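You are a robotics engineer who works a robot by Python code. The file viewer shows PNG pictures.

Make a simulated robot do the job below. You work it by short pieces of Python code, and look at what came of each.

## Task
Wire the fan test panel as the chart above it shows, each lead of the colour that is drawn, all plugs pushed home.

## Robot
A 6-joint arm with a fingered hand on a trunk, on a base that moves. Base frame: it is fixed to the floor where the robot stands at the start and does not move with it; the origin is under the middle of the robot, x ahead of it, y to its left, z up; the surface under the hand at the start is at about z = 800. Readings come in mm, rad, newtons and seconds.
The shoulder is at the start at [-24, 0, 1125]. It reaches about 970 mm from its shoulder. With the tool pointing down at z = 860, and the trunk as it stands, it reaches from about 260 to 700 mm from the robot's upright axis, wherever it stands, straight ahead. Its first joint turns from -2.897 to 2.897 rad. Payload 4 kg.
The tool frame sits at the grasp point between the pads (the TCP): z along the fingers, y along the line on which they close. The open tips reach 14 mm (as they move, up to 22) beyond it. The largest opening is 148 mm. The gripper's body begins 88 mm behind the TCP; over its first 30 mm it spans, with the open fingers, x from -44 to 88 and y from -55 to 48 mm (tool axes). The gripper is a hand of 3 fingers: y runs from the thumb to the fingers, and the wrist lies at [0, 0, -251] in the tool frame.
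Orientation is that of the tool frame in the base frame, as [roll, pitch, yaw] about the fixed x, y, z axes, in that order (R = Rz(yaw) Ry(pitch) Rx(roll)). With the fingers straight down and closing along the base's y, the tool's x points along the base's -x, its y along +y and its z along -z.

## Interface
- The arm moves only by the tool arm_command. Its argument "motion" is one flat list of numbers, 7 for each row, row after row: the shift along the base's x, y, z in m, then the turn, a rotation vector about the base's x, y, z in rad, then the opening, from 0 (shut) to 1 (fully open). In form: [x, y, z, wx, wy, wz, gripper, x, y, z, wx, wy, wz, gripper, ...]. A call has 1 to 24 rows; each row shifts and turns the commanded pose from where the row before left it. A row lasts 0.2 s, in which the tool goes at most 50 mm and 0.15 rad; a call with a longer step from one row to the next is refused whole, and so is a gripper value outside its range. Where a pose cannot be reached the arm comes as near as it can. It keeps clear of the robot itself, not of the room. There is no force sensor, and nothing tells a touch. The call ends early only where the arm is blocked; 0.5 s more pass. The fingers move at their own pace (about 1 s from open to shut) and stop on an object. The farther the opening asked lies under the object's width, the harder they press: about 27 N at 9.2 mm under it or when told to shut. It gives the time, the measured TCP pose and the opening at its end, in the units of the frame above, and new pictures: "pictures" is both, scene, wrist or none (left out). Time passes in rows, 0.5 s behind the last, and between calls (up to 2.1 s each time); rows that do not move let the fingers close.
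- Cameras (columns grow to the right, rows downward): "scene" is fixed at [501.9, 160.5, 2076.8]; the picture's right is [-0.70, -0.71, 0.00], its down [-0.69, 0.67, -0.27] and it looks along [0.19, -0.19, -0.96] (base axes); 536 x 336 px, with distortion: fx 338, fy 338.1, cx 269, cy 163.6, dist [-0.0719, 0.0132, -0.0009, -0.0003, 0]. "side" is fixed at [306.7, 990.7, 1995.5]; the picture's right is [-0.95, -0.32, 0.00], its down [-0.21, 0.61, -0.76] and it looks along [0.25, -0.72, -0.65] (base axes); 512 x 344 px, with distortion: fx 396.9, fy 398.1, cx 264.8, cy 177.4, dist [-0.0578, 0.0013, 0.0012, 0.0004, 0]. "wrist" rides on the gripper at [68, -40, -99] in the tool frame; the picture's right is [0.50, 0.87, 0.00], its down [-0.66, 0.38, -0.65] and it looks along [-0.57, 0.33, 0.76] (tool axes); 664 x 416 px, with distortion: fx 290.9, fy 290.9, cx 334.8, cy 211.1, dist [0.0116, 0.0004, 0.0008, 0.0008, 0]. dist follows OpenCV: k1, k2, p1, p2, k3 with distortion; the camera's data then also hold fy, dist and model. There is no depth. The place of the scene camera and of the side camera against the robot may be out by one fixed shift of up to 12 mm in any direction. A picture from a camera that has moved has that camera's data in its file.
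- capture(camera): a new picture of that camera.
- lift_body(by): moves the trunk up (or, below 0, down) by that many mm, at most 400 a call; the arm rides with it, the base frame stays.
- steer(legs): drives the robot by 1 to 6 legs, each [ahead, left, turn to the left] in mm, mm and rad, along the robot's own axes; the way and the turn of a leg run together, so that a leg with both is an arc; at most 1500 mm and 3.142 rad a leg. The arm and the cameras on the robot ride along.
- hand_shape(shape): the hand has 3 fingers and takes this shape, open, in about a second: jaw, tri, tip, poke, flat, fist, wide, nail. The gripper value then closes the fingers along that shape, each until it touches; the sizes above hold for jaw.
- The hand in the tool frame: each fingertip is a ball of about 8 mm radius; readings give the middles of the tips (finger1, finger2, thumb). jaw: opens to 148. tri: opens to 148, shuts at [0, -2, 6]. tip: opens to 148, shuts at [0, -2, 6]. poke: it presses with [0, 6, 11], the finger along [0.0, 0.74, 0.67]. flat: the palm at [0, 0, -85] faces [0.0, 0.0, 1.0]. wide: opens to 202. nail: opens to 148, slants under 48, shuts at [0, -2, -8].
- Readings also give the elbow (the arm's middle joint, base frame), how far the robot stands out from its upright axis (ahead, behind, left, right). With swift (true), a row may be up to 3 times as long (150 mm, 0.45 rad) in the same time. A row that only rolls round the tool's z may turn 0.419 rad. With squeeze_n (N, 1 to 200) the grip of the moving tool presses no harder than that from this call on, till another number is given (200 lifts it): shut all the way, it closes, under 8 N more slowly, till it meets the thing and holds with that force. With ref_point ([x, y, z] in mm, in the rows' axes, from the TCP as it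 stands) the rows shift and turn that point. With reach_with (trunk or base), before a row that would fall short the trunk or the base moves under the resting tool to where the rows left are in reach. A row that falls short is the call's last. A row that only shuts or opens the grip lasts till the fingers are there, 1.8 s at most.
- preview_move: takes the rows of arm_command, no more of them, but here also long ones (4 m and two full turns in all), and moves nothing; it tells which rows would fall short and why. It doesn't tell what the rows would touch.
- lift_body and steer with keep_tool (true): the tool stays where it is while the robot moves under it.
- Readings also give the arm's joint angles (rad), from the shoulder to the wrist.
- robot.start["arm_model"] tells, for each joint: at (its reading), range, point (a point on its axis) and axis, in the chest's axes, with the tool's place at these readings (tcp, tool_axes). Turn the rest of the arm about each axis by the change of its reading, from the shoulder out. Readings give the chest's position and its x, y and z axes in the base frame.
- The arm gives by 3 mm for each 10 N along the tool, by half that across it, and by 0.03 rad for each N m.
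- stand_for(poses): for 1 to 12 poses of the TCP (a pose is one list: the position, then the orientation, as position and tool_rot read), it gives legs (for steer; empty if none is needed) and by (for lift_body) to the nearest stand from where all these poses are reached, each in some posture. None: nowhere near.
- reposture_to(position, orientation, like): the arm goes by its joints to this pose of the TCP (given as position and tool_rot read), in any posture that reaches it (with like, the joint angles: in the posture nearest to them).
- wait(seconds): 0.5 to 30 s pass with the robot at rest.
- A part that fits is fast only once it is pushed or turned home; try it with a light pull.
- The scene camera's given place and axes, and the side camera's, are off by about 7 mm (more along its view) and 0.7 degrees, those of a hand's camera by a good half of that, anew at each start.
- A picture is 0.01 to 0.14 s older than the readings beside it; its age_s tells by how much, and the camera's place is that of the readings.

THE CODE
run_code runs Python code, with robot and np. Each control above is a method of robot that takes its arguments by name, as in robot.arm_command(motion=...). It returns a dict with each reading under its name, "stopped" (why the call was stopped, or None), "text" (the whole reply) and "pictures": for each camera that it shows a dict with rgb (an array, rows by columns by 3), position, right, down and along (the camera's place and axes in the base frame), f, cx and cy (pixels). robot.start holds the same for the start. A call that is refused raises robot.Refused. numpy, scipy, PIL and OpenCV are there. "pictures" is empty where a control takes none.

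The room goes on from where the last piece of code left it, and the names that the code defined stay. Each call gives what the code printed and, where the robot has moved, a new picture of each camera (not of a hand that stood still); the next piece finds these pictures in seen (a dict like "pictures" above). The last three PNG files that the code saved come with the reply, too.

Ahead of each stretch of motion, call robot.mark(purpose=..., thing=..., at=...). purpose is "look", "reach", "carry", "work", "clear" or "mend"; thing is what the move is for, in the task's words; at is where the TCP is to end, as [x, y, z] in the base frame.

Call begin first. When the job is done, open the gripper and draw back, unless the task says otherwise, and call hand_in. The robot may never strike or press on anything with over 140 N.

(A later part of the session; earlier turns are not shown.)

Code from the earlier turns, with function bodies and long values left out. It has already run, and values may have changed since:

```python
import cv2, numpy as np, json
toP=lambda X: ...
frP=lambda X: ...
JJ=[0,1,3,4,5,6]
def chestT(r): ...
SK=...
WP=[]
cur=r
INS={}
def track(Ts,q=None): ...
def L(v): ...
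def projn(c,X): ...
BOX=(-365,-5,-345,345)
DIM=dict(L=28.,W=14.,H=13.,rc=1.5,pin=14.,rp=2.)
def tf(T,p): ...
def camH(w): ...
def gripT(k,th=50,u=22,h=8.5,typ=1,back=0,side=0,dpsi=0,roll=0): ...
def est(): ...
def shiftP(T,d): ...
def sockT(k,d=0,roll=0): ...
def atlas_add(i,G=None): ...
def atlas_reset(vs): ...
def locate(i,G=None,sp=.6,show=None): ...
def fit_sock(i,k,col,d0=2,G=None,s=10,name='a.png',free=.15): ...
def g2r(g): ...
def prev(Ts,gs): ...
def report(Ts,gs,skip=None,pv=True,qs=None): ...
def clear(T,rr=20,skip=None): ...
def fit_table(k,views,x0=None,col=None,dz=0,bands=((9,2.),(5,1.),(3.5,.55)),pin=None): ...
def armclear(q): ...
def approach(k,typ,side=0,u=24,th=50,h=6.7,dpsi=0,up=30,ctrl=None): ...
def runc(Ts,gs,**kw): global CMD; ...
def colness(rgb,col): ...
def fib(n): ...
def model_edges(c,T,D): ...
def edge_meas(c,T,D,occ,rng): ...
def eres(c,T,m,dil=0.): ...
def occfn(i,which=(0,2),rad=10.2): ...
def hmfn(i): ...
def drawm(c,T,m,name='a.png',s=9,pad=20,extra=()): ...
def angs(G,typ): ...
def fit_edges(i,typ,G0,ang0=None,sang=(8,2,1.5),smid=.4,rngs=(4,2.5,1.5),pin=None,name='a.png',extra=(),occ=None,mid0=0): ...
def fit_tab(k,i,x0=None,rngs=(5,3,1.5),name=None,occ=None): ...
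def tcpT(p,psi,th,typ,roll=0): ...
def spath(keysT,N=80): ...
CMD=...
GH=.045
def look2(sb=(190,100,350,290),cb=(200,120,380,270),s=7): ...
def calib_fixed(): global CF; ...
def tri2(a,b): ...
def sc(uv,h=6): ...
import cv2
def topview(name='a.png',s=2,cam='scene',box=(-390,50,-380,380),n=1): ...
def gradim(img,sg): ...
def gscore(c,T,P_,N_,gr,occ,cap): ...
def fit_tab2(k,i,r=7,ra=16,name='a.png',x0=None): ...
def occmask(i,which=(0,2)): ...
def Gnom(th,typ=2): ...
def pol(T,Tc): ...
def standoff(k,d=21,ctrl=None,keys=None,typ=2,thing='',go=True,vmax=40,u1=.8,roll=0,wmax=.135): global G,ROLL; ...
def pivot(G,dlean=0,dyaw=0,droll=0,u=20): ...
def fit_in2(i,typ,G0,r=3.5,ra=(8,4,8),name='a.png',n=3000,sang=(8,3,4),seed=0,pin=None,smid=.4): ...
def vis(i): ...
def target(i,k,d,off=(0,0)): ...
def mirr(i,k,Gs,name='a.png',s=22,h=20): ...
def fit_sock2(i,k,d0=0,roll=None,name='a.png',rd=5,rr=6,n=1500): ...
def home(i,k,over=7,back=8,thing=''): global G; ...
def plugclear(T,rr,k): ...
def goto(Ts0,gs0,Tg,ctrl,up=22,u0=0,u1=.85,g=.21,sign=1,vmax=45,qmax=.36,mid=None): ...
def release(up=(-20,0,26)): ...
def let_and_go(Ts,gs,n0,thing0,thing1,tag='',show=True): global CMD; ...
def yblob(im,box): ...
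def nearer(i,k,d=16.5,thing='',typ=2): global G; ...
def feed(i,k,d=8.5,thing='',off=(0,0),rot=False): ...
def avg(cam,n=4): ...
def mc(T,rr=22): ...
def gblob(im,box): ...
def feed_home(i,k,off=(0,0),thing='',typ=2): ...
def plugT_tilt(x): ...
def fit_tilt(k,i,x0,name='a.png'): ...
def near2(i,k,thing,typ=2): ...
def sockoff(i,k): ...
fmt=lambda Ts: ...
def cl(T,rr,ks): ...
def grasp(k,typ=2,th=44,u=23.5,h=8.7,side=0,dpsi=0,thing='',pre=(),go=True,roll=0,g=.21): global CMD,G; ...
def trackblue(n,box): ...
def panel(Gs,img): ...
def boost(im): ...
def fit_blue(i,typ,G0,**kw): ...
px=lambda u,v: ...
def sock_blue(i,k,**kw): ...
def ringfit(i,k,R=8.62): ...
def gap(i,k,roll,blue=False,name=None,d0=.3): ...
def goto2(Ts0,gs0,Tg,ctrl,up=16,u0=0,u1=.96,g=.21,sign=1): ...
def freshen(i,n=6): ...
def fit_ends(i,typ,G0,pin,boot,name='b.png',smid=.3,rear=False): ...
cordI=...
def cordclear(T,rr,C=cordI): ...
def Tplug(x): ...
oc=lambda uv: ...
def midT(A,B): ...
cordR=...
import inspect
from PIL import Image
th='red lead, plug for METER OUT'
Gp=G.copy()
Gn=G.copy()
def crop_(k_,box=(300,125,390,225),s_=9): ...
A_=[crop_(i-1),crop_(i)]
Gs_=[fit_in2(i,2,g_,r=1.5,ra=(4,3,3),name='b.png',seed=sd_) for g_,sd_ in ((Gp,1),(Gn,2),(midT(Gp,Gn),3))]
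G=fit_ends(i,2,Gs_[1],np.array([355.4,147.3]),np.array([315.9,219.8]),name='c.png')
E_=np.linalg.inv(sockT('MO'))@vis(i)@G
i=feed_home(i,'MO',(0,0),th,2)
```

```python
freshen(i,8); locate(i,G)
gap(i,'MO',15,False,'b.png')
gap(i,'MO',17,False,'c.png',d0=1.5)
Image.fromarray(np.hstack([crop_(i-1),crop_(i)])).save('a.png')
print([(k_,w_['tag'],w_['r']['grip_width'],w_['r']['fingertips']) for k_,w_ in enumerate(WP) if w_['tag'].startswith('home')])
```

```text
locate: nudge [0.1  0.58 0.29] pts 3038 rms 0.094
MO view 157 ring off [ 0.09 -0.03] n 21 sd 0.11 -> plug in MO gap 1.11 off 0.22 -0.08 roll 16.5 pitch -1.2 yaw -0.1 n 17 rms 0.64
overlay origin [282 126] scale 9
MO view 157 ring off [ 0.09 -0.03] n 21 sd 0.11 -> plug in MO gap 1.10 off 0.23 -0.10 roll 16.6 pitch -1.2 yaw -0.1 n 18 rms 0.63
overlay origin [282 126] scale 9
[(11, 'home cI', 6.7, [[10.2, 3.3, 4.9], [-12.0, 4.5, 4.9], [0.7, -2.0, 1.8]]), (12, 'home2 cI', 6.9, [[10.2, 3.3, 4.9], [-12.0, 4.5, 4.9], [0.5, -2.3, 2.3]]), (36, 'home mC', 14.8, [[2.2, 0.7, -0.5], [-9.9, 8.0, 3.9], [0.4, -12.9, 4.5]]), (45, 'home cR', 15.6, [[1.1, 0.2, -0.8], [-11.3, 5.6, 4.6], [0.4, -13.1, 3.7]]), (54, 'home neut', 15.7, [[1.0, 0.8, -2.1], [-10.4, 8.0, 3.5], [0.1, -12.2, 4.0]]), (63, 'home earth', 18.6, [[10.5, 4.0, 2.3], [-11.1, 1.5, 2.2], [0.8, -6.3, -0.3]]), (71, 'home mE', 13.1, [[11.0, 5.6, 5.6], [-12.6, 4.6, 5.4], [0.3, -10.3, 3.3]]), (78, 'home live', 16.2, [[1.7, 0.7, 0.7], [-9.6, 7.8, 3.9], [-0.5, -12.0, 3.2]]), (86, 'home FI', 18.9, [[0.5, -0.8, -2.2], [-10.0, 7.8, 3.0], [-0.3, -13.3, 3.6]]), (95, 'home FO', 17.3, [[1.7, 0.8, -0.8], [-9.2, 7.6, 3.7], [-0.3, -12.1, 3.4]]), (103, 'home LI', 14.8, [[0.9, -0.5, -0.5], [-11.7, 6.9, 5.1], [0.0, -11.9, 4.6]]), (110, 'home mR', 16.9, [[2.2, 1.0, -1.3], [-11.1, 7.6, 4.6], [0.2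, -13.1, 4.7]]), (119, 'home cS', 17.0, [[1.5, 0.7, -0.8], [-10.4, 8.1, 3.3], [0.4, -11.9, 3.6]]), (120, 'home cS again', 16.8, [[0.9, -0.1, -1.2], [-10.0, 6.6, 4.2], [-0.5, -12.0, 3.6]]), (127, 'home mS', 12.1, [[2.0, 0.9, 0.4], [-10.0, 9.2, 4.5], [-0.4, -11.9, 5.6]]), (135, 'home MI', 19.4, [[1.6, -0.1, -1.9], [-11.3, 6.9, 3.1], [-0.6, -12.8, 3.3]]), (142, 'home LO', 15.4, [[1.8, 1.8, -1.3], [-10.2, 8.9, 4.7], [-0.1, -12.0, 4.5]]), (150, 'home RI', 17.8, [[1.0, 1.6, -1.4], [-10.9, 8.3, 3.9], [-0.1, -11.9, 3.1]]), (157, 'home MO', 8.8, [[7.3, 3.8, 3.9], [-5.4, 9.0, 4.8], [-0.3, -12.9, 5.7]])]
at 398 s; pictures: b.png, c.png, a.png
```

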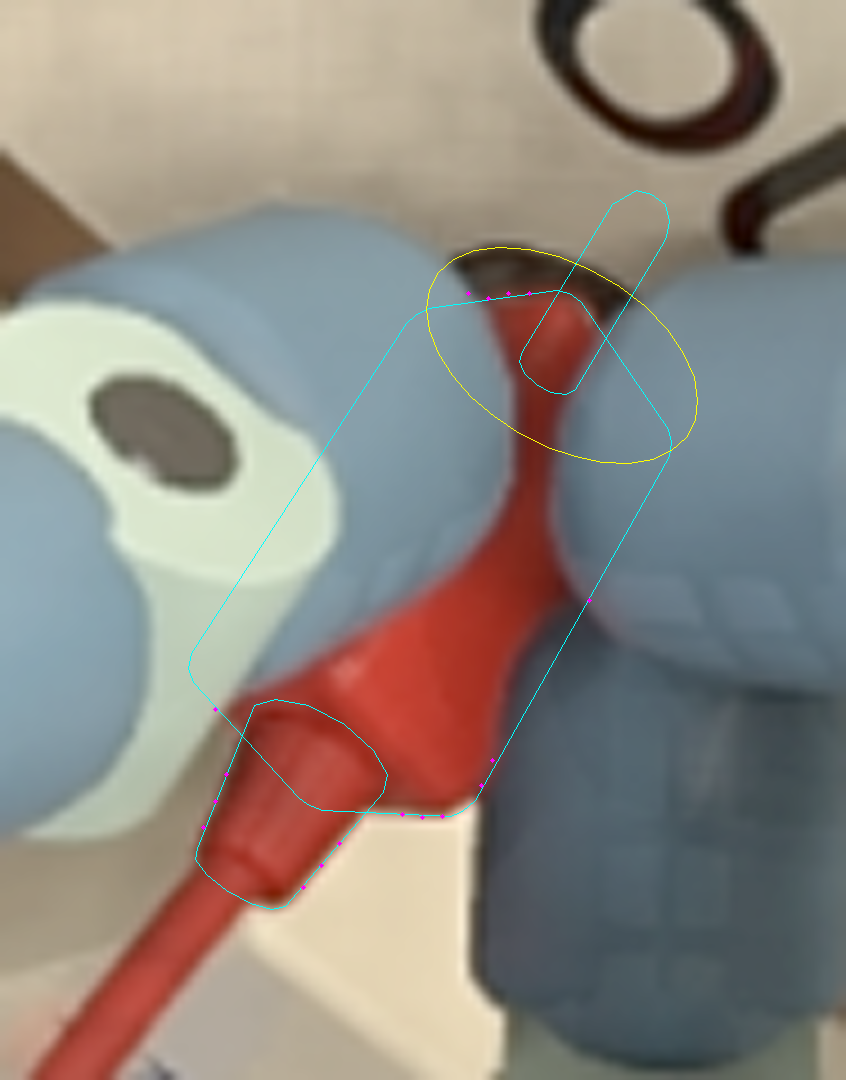

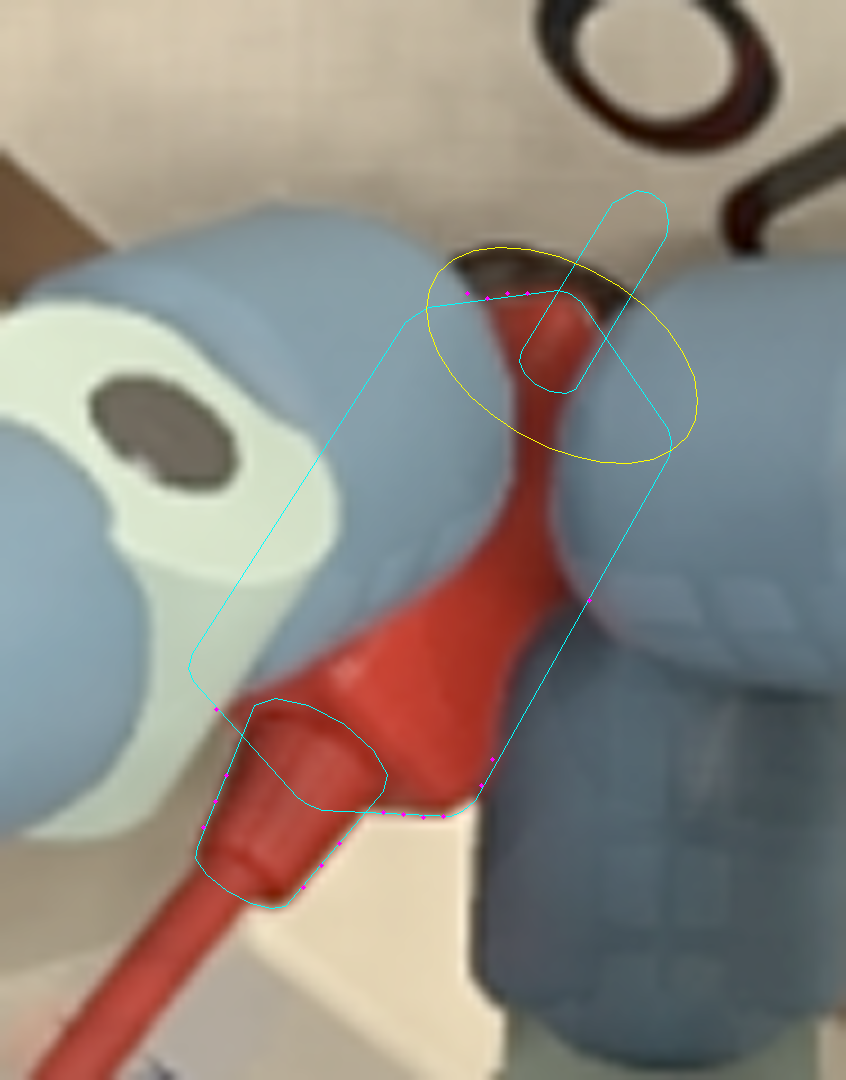

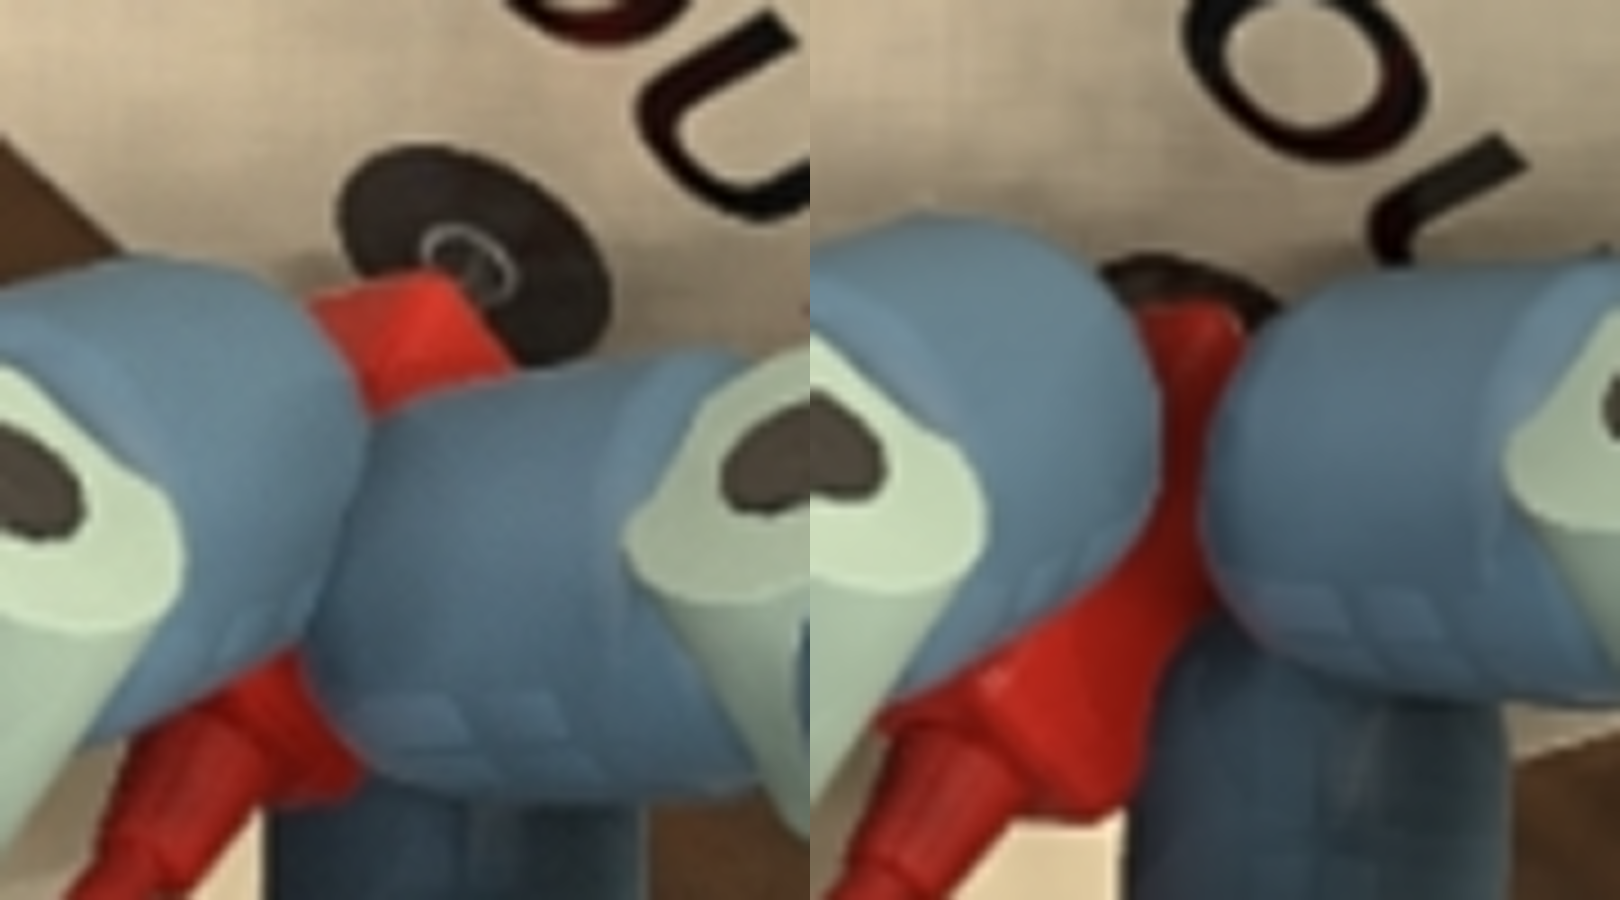

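```python
Tp_=sockT('MO',1.1,16)
for k_ in (150,156,157):
    Tq_=Tp_ if k_==157 else (sockT('MO',8.6,16) if k_==156 else sockT('RI',.3,0))
    print(k_,np.round(tf(np.linalg.inv(Tq_)@vis(k_),np.array(WP[k_]['r']['fingertips'])),1).tolist(), np.round(angs(np.linalg.inv(vis(k_))@Tq_,2),1))
print(DIM)
print(np.round(tf(np.linalg.inv(Tp_)@CMD@np.linalg.inv(est())@vis(157),np.array(WP[156]['r']['fingertips'])),1))
print(np.round(toP(CMD[:3,3]),1),np.round(toP(vis(157)[:3,3]),1),np.round(toP(est()[:3,3]),1), np.round(toP(vis(156)[:3,3]),1))
```

```text
150 [[-23.5, 1.1, 13.7], [-22.7, -10.6, 5.0], [-23.5, 12.3, 4.7]] [58.6 -0.2 -0.7]
156 [[-21.2, 1.4, 15.6], [-20.7, -9.6, 6.2], [-21.1, 12.0, 5.5]] [59.5  0.9 -2.2]
157 [[-13.2, 2.1, 19.1], [-17.1, -8.5, 11.3], [-18.8, 13.2, 5.5]] [59.6  0.9 -2.2]
{'L': 27.5, 'W': 12.64, 'H': 12.64, 'rc': 1.5, 'pin': 14.0, 'rp': 1.85, 'Lr': 8.3, 'r2': 2.66, 'r1': 4.0}
[[-22.    0.1  15.2]
 [-21.5 -10.8   5.8]
 [-21.9  10.7   5.1]]
[ -23.  -107.  1039.8] [ -21.9 -105.8 1042.3] [ -21.9 -105.8 1042.3] [ -29.7 -105.9 1040.5]
at 398 s; pictures: none, as the robot has not moved
```

```python
B_=shiftP(CMD,[-1.5,-.1,-2.5])
Ts=[CMD,B_,B_,B_]; gs=[.13,.13,GH,GH]
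assert report(Ts,gs)
robot.mark(purpose='mend',thing='red plug in METER OUT: grip lower',at=B_[:3,3].tolist())
i=runc(Ts,gs,tag='MO regrip'); locate(i,G)
print(np.round(tf(np.linalg.inv(Tp_)@vis(i),np.array(WP[i]['r']['fingertips'])),1).tolist())
gap(i,'MO',16,False,'b.png')
```

```text
4 rows; q end [20. 10. 90. 72. 27. -0.] max step [0. 0. 1. 1. 0. 1.] margin [144.  94.  57.  92.  88. 171.]
clear {'up': (4.5, 0, 0), 'MI': (7.9, 22, 1)}
every row is in reach
view 158 t 400.2 TCP_P [ -23.7 -106.9 1038. ] err [0.8 0.3 0.8] [-0.06 -0.31 -0.1 ] q [20. 10. 91. 73. 27. -1.] w 13.3 [[5.6, 4.6, 1.8], [-11.0, 8.3, 5.5], [0.9, -12.8, 4.6]]
locate: nudge [ 0.44  0.8  -0.17] pts 3262 rms 0.095
[[-17.1, -0.8, 15.1], [-20.7, -12.0, 2.2], [-20.6, 12.2, 2.8]]
MO view 158 ring off [ 0.01 -0.02] n 24 sd 0.12 -> plug in MO gap 0.21 off -0.11 0.15 roll 13.5 pitch 0.8 yaw 2.0 n 22 rms 0.55
overlay origin [292 120] scale 9
at 400 s; pictures: scene, wrist, side, b.png
```

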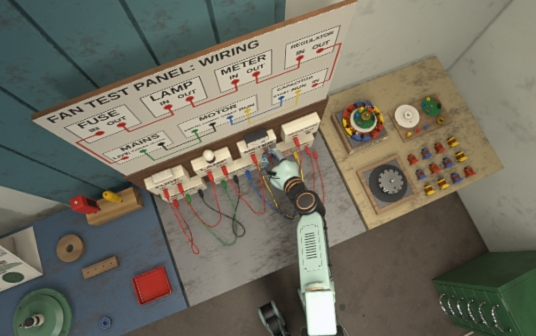

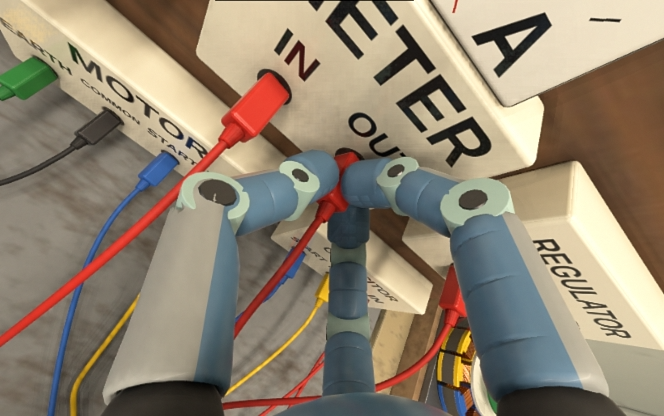

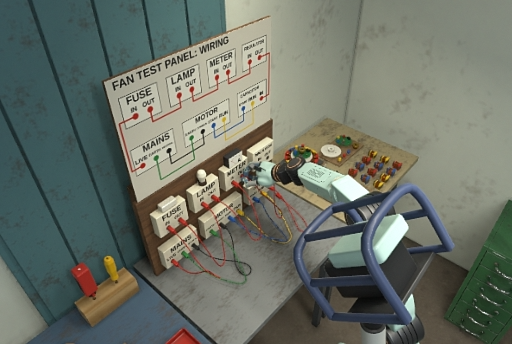

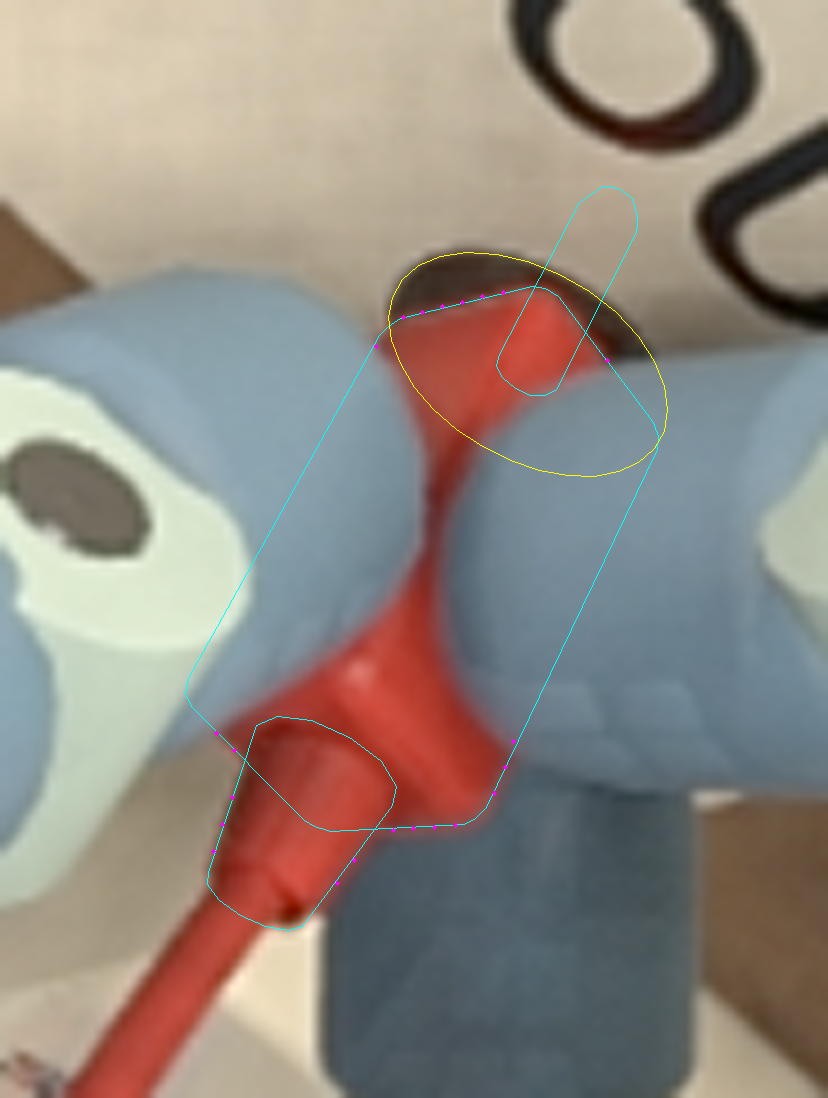

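```python
G=np.linalg.inv(vis(i))@sockT('MO',.3,14)
i=home(i,'MO',over=6.2,back=8.3,thing='push home, light pull: red plug in METER OUT')
print(np.round(tf(np.linalg.inv(Tp_)@vis(i),np.array(WP[i]['r']['fingertips'])),1).tolist())
freshen(i,6); gap(i,'MO',14,False,'b.png')
```

```text
7 rows; q end [20.  9. 91. 72. 27. -1.] max step [0. 1. 1. 1. 0. 1.] margin [144.  93.  56.  92.  88. 171.]
clear {'up': (-0.5, 0, 2), 'board': (35.5, 0, 2), 'MI': (5.9, 23, 2)}
every row is in reach
view 159 t 402.1 TCP_P [ -23.1 -107.2 1037.3] err [ 3.2 -0.   0. ] [-0.1  -0.4  -0.14] q [20. 10. 91. 73. 27. -2.] w 13.4 [[4.4, 2.8, 1.8], [-11.1, 6.1, 4.7], [0.9, -12.8, 4.6]]
locate: nudge [0.28 1.02 0.41] pts 3343 rms 0.092
by the hand [ 0.2 -0.1 -0.1]
plug in MO gap 0.16 off 0.04 0.03 roll 15.0 pitch 0.0 yaw 1.2 n 22 rms 0.48
overlay origin [290 120] scale 9
[[-17.6, 0.0, 13.3], [-21.4, -10.2, 1.5], [-20.2, 12.1, 2.7]]
MO view 159 ring off [0.06 0.05] n 23 sd 0.05 -> plug in MO gap 0.21 off 0.00 0.05 roll 15.1 pitch 0.2 yaw 1.1 n 21 rms 0.44
overlay origin [290 120] scale 9
at 402 s; pictures: scene, wrist, side, a.png, b.png
```

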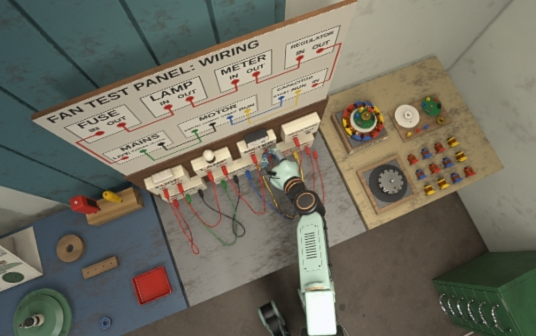

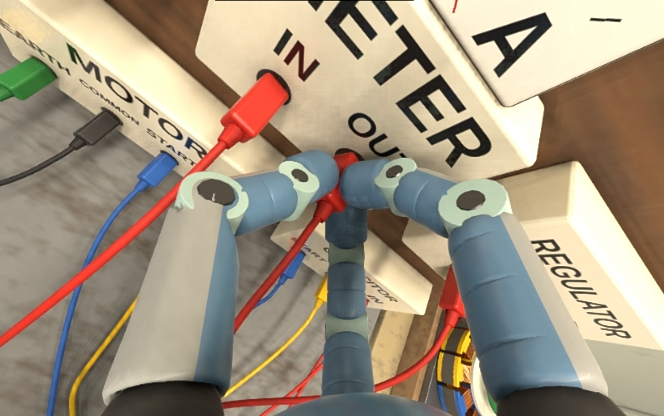

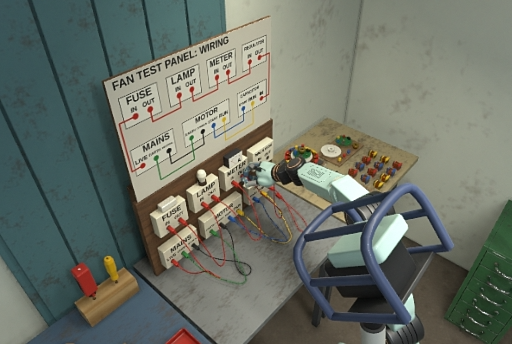

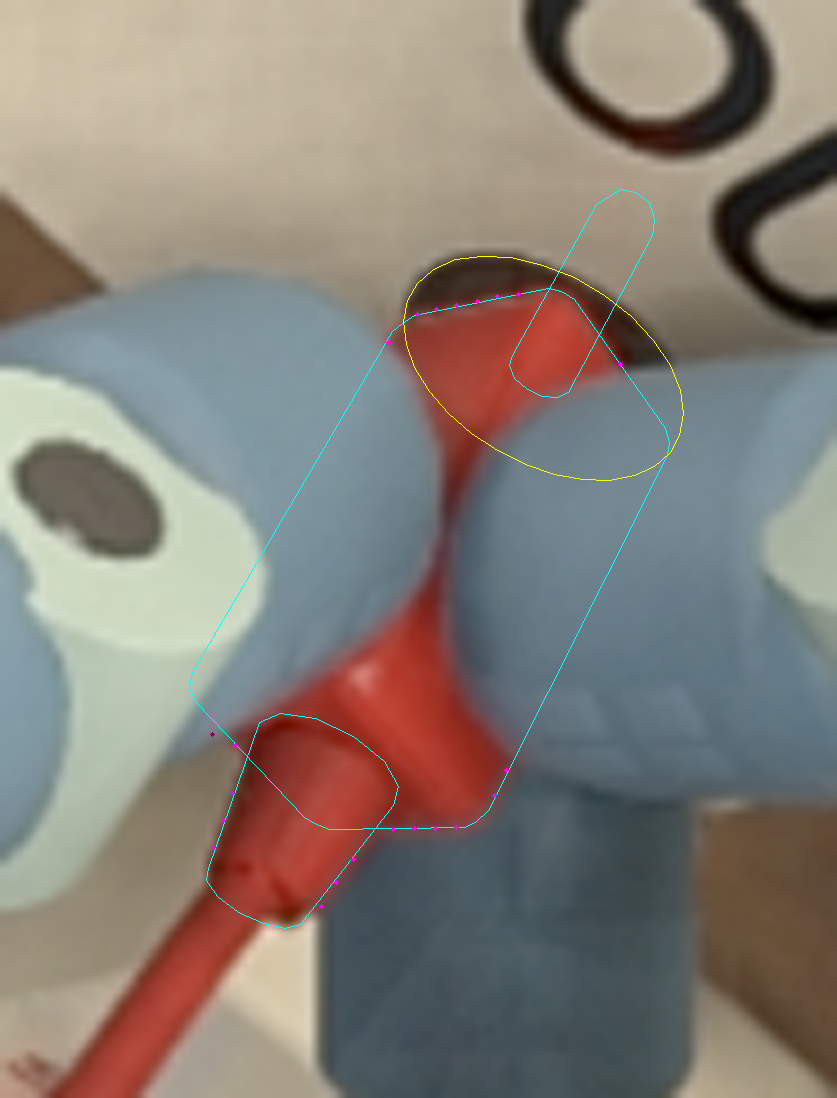

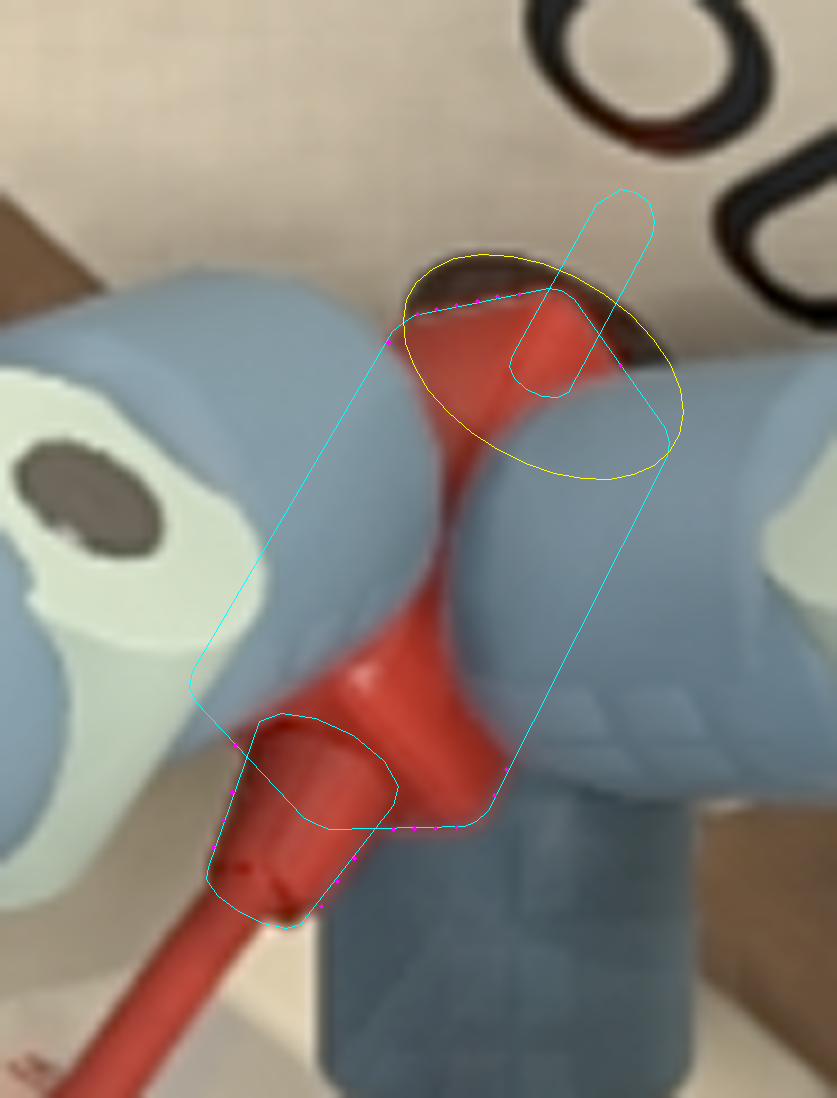

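```python
INS['MO']='R'
def avg_(cam,n=6): return np.mean([robot.capture(camera=cam)['pictures'][cam]['rgb'].astype(float) for _ in range(n)],0).astype(np.uint8)
def zoom_(cam,box,s_,name,curves=(),im_=None):
    im_=avg_(cam) if im_ is None else im_
    z_=np.ascontiguousarray(cv2.resize(im_[box[1]:box[3],box[0]:box[2]],None,fx=s_,fy=s_,interpolation=cv2.INTER_CUBIC))
    for x_ in range(box[0],box[2],10): cv2.putText(z_,str(x_),(int((x_-box[0]+.5)*s_)-10,12),0,.4,(0,255,255),1)
    for y_ in range(box[1],box[3],10): cv2.putText(z_,str(y_),(0,int((y_-box[1]+.5)*s_)+4),0,.4,(0,255,255),1)
    for x_ in range(box[0],box[2],10):
        for y_ in range(box[1],box[3],10): cv2.circle(z_,(int((x_-box[0]+.5)*s_),int((y_-box[1]+.5)*s_)),1,(0,255,255),-1)
    for C_,col in curves:
        uv=projn(CF[cam],frP(np.array(C_,float)))
        for p_ in uv: cv2.circle(z_,tuple(((p_-box[:2]+.5)*s_).astype(int)),3,col,1)
    Image.fromarray(z_).save(name); return im_
imS=zoom_('scene',(250,120,360,240),9,'a.png',[(cordR,(255,255,0)),(cordI,(0,255,0))])
imD=zoom_('side',(220,140,330,260),9,'b.png',[(cordR,(255,255,0)),(cordI,(0,255,0))])
```

```text
at 402 s; pictures: a.png, b.png
```

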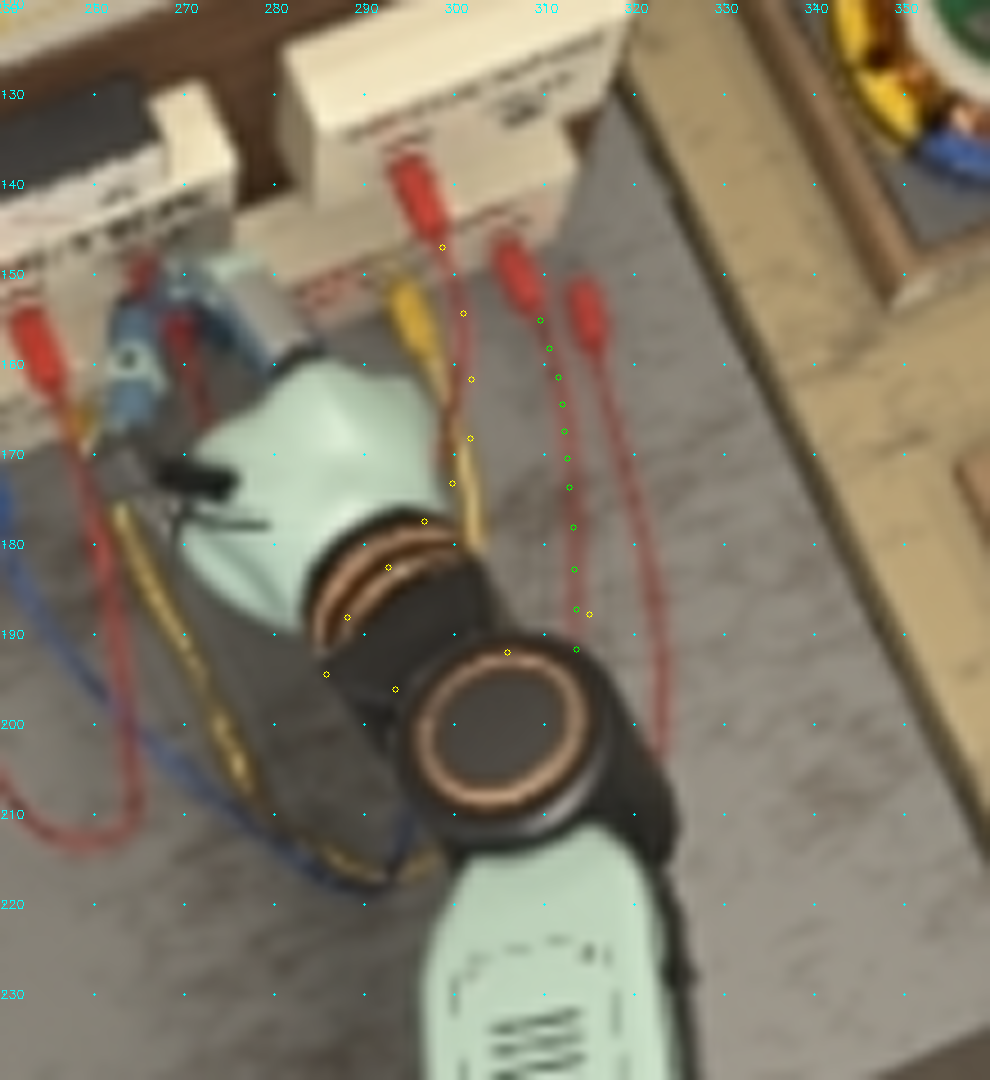

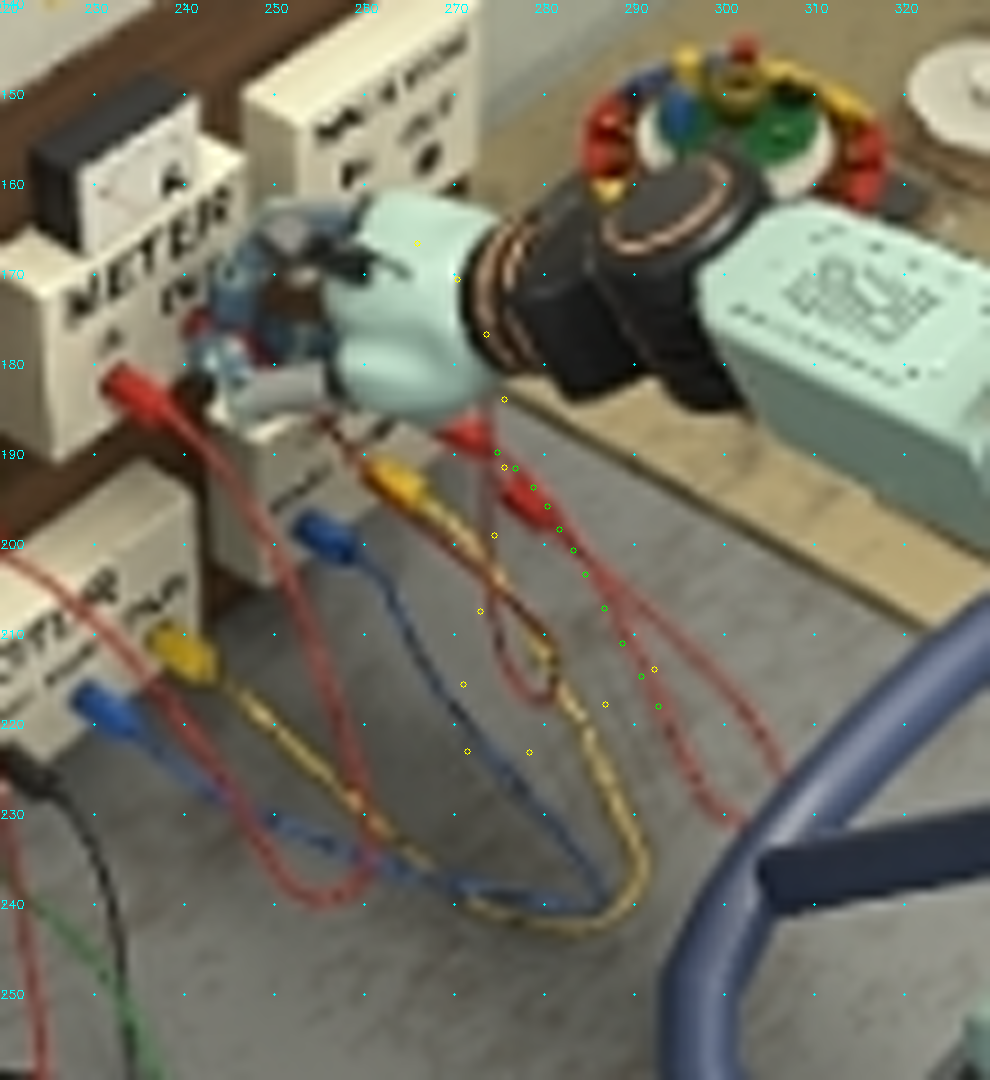

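```python
def dense_(C_,n=5):
    C_=np.array(C_,float); u_=np.linspace(0,len(C_)-1,(len(C_)-1)*n+1); return np.stack([np.interp(u_,np.arange(len(C_)),C_[:,k]) for k in range(3)],1)
cordR2=dense_([[-36,-206,1028],[-60,-203,1021],[-80,-197,1003],[-95,-190,980],[-105,-180,950],[-118,-168,915],[-140,-156,888],[-160,-150,882],[-150,-140,905],[-122,-128,950],[-90,-115,992],[-60,-106,1018],[-36,-104,1028]])
cordI2=dense_(cordI)
print(BOX)
for t_ in (40,44,48,52):
  for dp in (0,6,10,14,18):
    for sd_ in (0,-3):
      Tq_=gripT('R2a',th=t_,u=24,h=8.7,typ=2,dpsi=dp,side=sd_); c_=clear(Tq_,23)
      print(t_,dp,sd_,{k:v for k,v in c_.items() if v[0]<22},cordclear(Tq_,23,cordI2),cordclear(Tq_,23,cordR2),pol(Tq_,chestT(cur)))
```

```text
(-365, -5, -345, 345)
40 0 0 {'table': (2.4, 10), 'low': (7.0, 2), 'cI': (19.8, 3)} (-3.8, 25, 20) (42.6, 34, 19) 25/43/10
40 0 -3 {'table': (2.4, 10), 'low': (9.4, 2)} (-6.7, 25, 20) (43.9, 34, 19) 25/43/9
40 6 0 {'table': (2.4, 10), 'low': (5.2, 2), 'cI': (17.6, 3)} (-9.4, 25, 22) (38.6, 34, 19) 30/48/0
40 6 -3 {'table': (2.4, 10), 'low': (7.4, 2), 'cI': (20.5, 3)} (-12.2, 25, 22) (40.3, 34, 19) 30/48/-1
40 10 0 {'table': (2.4, 10), 'low': (4.2, 2), 'cI': (16.1, 3)} (-11.4, 25, 23) (37.0, 34, 19) 33/50/-6
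40 10 -3 {'table': (2.4, 10), 'low': (6.2, 2), 'cI': (19.0, 3)} (-9.4, 25, 23) (38.8, 34, 19) 33/50/-6
40 14 0 {'table': (2.4, 10), 'low': (3.6, 2), 'cI': (14.6, 3)} (-8.1, 25, 23) (36.1, 34, 19) 36/52/-10
40 14 -3 {'table': (2.4, 10), 'low': (5.3, 2), 'cI': (17.5, 3)} (-5.4, 25, 23) (38.1, 34, 19) 37/52/-10
40 18 0 {'table': (2.4, 10), 'low': (3.3, 2), 'cI': (13.1, 3)} (-4.1, 25, 24) (36.1, 34, 19) 40/52/-14
40 18 -3 {'table': (2.4, 10), 'low': (4.7, 2), 'cI': (16.0, 3)} (-1.2, 25, 24) (38.3, 34, 19) 40/52/-14
44 0 0 {'table': (2.3, 10), 'low': (9.1, 2), 'cI': (19.0, 3)} (-3.4, 25, 22) (37.1, 34, 19) 21/58/-5
44 0 -3 {'table': (2.3, 10), 'low': (11.3, 2)} (-6.1, 25, 22) (38.6, 34, 19) 21/58/-5
44 6 0 {'table': (2.3, 10), 'low': (7.8, 2), 'cI': (17.2, 3)} (-9.2, 25, 23) (34.3, 34, 20) 27/61/-13
44 6 -3 {'table': (2.3, 10), 'low': (9.7, 2), 'cI': (20.2, 3)} (-11.0, 25, 23) (36.2, 34, 20) 27/61/-13
44 10 0 {'table': (2.3, 10), 'low': (7.1, 2), 'cI': (16.0, 3)} (-11.8, 25, 24) (33.6, 34, 20) 30/62/-17
44 10 -3 {'table': (2.3, 10), 'low': (8.9, 2), 'cI': (19.0, 3)} (-9.1, 25, 24) (35.7, 34, 20) 31/62/-17
44 14 0 {'table': (2.3, 10), 'low': (6.6, 1), 'cI': (14.8, 3)} (-8.0, 25, 25) (33.9, 34, 20) 34/62/-20
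44 14 -3 {'table': (2.3, 10), 'low': (8.2, 2), 'cI': (17.8, 3)} (-5.1, 25, 25) (36.1, 34, 20) 35/62/-20
44 18 0 {'table': (2.3, 10), 'low': (6.3, 1), 'cI': (13.6, 3)} (-3.6, 25, 25) (35.1, 34, 20) 38/62/-23
44 18 -3 {'table': (2.3, 10), 'low': (7.7, 1), 'cI': (16.6, 3)} (-0.6, 25, 25) (37.5, 34, 20) 39/62/-23
48 0 0 {'table': (2.2, 10), 'low': (11.2, 1), 'cI': (18.2, 3)} (-2.5, 25, 24) (32.4, 34, 20) 19/77/-25
48 0 -3 {'table': (2.2, 10), 'low': (13.2, 1), 'cI': (21.2, 3)} (-4.9, 25, 24) (34.1, 34, 20) 19/77/-24
48 6 0 {'table': (2.2, 10), 'low': (10.0, 1), 'cI': (16.9, 3)} (-8.4, 25, 25) (31.0, 34, 20) 25/76/-28
48 6 -3 {'table': (2.2, 10), 'low': (11.9, 1), 'cI': (19.9, 3)} (-9.4, 25, 25) (33.1, 34, 20) 25/76/-28
48 10 0 {'table': (2.2, 10), 'low': (9.5, 1), 'cI': (16.0, 3)} (-10.3, 25, 26) (31.5, 34, 20) 29/75/-30
48 10 -3 {'table': (2.2, 10), 'low': (11.1, 1), 'cI': (19.0, 3)} (-8.0, 25, 26) (33.7, 34, 20) 30/75/-30
48 14 0 {'table': (2.2, 10), 'low': (9.1, 1), 'cI': (15.1, 3)} (-6.9, 25, 26) (33.0, 34, 20) 33/74/-32
48 14 -3 {'table': (2.2, 10), 'low': (10.6, 1), 'cI': (18.1, 3)} (-4.0, 25, 26) (35.4, 34, 20) 34/73/-32
48 18 0 {'table': (2.2, 10), 'low': (8.9, 1), 'cI': (14.2, 3)} (-2.6, 25, 27) (35.5, 34, 20) 38/72/-33
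48 18 -3 {'table': (2.2, 10), 'low': (10.2, 1), 'cI': (17.2, 3)} (0.4, 25, 27) (38.0, 34, 20) 38/72/-33
52 0 0 {'table': (2.0, 10), 'low': (13.3, 0), 'cI': (17.4, 3)} (-3.6, 26, 27) (28.6, 34, 21) 19/98/-45
52 0 -3 {'table': (2.0, 10), 'low': (15.1, 1), 'cI': (20.4, 3)} (-4.8, 26, 27) (30.5, 34, 21) 20/98/-45
52 6 0 {'table': (2.0, 10), 'low': (12.2, 0), 'cI': (16.6, 3)} (-7.0, 25, 27) (28.8, 34, 21) 26/92/-44
52 6 -3 {'table': (2.0, 10), 'low': (13.9, 0), 'cI': (19.5, 3)} (-7.3, 25, 27) (31.1, 34, 21) 26/91/-43
52 10 0 {'table': (2.0, 10), 'low': (11.7, 0), 'cI': (16.0, 3)} (-8.0, 25, 27) (30.4, 34, 21) 30/88/-43
52 10 -3 {'table': (2.0, 10), 'low': (13.3, 0), 'cI': (18.9, 3)} (-6.2, 25, 27) (32.8, 34, 21) 30/88/-43
52 14 0 {'table': (2.0, 10), 'low': (11.4, 0), 'cI': (15.4, 3)} (-5.5, 25, 28) (33.1, 34, 21) 34/85/-43
52 14 -3 {'table': (2.0, 10), 'low': (12.8, 0), 'cI': (18.3, 3)} (-2.7, 25, 28) (35.7, 34, 21) 34/85/-43
52 18 0 {'table': (2.0, 10), 'low': (11.2, 0), 'cI': (14.8, 3)} (-1.3, 25, 28) (36.7, 34, 21) 38/82/-43
52 18 -3 {'table': (2.0, 10), 'low': (12.4, 0), 'cI': (17.7, 3)} (1.6, 25, 28) (39.4, 34, 21) 38/82/-43
at 402 s; pictures: none, as the robot has not moved
```

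```python
Ts0,gs0=release(); gs0=[.14,.17,.19]
Tg=gripT('R2a',th=45,u=23.5,h=22,typ=2,back=8,dpsi=14,side=-8)
Ts,gs=goto2(Ts0,gs0,Tg,[[-150,-200,1130],[-150,-390,1020],[-90,-325,900]],up=12,g=.21,u1=.9)
print(report(Ts,gs))
for T_,q_,g_ in zip(Ts,track(Ts),gs):
    c_=clear(T_,g2r(g_)); print(np.round(toP(T_[:3,3])),np.round(np.degrees(q_[JJ])),cordclear(T_,20,cordR2),cordclear(T_,20,cordI2),{k:v for k,v in c_.items() if v[0]<22})
```

```text
16 rows; q end [ 35.  34.  78.  64.  35. -23.] max step [4. 5. 4. 3. 3. 4.] margin [123.  84.  49.  92.  79. 149.]
clear {'table': (16.7, 10, 15), 'low': (19.2, 2, 13), 'up': (7.8, 0, 0), 'right': (25.8, 14, 11), 'cI': (20.7, 21, 13), 'MI': (8.2, 22, 0), 'MO': (-4.2, 20, 0)}
every row is in reach
True
[ -26. -107. 1037.] [20.  9. 91. 72. 27. -0.] (9.1, 10, 60) (184.5, 14, 5) {'up': (7.8, 0), 'MI': (8.3, 22), 'MO': (-4.3, 20)}
[ -32. -107. 1038.] [21.  8. 92. 72. 27. -1.] (7.3, 10, 60) (186.2, 14, 5) {'up': (13.1, 0), 'MI': (10.1, 22), 'MO': (-3.1, 20)}
[ -52. -113. 1063.] [23.  5. 93. 69. 30.  2.] (23.9, 10, 58) (207.5, 14, 5) {'MO': (17.6, 10)}
[ -69. -130. 1073.] [25.  2. 95. 69. 30.  2.] (39.6, 20, 57) (211.3, 12, 5) {}
[ -92. -164. 1081.] [29.  0. 97. 68. 31.  0.] (53.3, 10, 5) (211.7, 12, 7) {}
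[-110. -202. 1078.] [33. -0. 98. 68. 31. -2.] (60.7, 10, 6) (204.3, 10, 6) {}
[-121. -241. 1065.] [36.  2. 97. 67. 32. -4.] (60.3, 20, 8) (191.2, 10, 10) {}
[-125. -275. 1041.] [39.  5. 95. 66. 33. -7.] (69.2, 21, 10) (172.1, 20, 10) {}
[-122. -303. 1010.] [ 41.  10.  93.  65.  34. -11.] (80.4, 22, 12) (143.3, 20, 10) {}
[-112. -320.  973.] [ 41.  15.  90.  64.  34. -14.] (86.3, 24, 15) (111.1, 20, 10) {}
[ -97. -326.  934.] [ 40.  20.  87.  64.  35. -17.] (67.0, 34, 10) (76.7, 20, 10) {}
[ -77. -321.  896.] [ 38.  25.  83.  63.  36. -19.] (44.2, 34, 13) (42.5, 21, 13) {}
[ -55. -309.  863.] [ 36.  30.  79.  63.  36. -21.] (28.8, 34, 15) (11.1, 22, 15) {}
[ -42. -302.  847.] [ 35.  33.  77.  63.  36. -21.] (27.8, 34, 17) (-0.7, 23, 18) {'low': (19.2, 2), 'cI': (20.7, 21)}
[ -42. -302.  839.] [ 35.  33.  77.  64.  36. -22.] (30.5, 34, 18) (-4.4, 24, 24) {'table': (20.9, 10), 'low': (19.2, 2)}
[ -42. -302.  835.] [ 35.  34.  78.  64.  35. -23.] (32.0, 34, 18) (-5.0, 24, 25) {'table': (16.7, 10), 'low': (19.2, 2)}
at 402 s; pictures: scene, wrist, side
```

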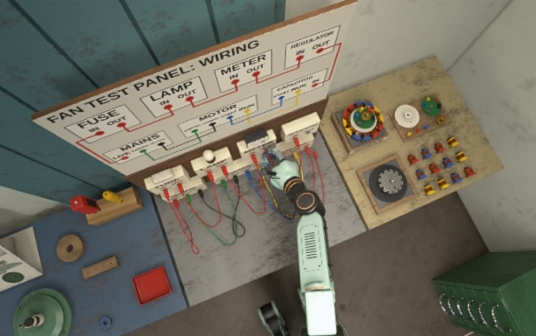

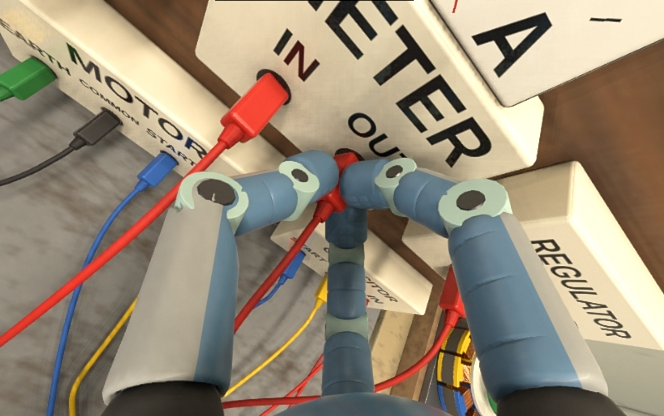

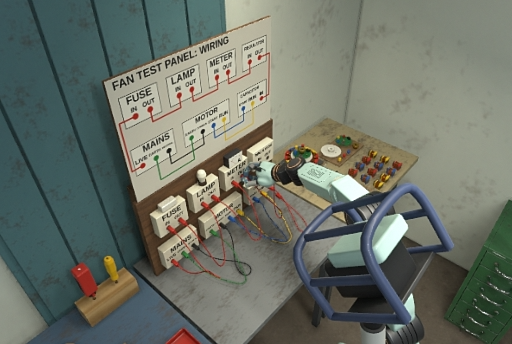

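```python
Tg=gripT('R2a',th=45,u=23.5,h=22,typ=2,back=7,dpsi=14,side=-12)
Ts,gs=goto2(Ts0,gs0,Tg,[[-140,-200,1125],[-140,-375,1020],[-85,-325,900]],up=12,g=.21,u1=.9)
print([cordclear(T_,20,cordI2)[0] for T_ in Ts[-5:]],[cordclear(T_,20,cordR2)[0] for T_ in Ts])
r_=let_and_go(Ts,gs,3,'red plug in METER OUT','red lead, plug for REGULATOR OUT','over R2a'); j,i=r_
locate(j); gap(j,'MO',14); locate(i); fit_tab2('R2a',i,8,16)
```

```text
[41.6, 13.7, 2.2, -0.8, -1.1] [9.1, 7.3, 23.9, 38.7, 50.1, 55.1, 53.2, 61.2, 72.6, 79.7, 62.9, 43.1, 31.4, 31.7, 34.4, 35.8]
after letting go {'table': (15.5, 10, 13), 'low': (19.5, 0, 11), 'up': (28.9, 0, 0), 'right': (24.8, 14, 9), 'cI': (22.5, 21, 11), 'MI': (31.2, 20, 0), 'MO': (19.2, 10, 0)}
16 rows; q end [ 35.  34.  77.  64.  36. -22.] max step [4. 5. 4. 3. 3. 4.] margin [124.  84.  50.  92.  79. 150.]
clear {'table': (16.7, 10, 15), 'low': (20.9, 2, 13), 'up': (7.8, 0, 0), 'right': (25.5, 14, 11), 'cI': (22.1, 21, 13), 'MI': (8.2, 22, 0), 'MO': (-4.2, 20, 0)}
every row is in reach
view 160 t 403.6 TCP_P [ -51.7 -114.  1060.6] err [ 0.6 -0.6 -2.8] [-0.07 -0.22 -0.06] q [23.  5. 93. 71. 30.  1.] w 28.2 [[18.0, 10.1, 5.4], [-17.9, 10.5, 4.6], [0.2, -20.8, 4.7]]
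view 161 t 406.4 TCP_P [ -39.4 -307.1  834. ] err [ 2.6 -0.7 -0.9] [ 0.17 -0.39  0.24] q [ 35.  35.  76.  65.  36. -23.] w 32.4 [[20.5, 11.9, 7.1], [-20.2, 12.4, 6.1], [-0.6, -23.5, 4.8]]
locate: nudge [-0.06  0.44  1.42] pts 3176 rms 0.091
MO view 160 ring off [-0.03 -0.07] n 22 sd 0.02 -> plug in MO gap 0.68 off 0.16 -0.07 roll 13.7 pitch -0.5 yaw 1.2 n 37 rms 0.67
locate: nudge [ 0.21  1.27 -0.12] pts 119 rms 0.038
score 0.49 [ -11.7 -300.   -10.4]
R2a [ -12.1 -299.9  -10.6] n 41 rms 0.52
overlay origin [246  96] scale 7
at 407 s; pictures: scene, wrist, side, a.png
```

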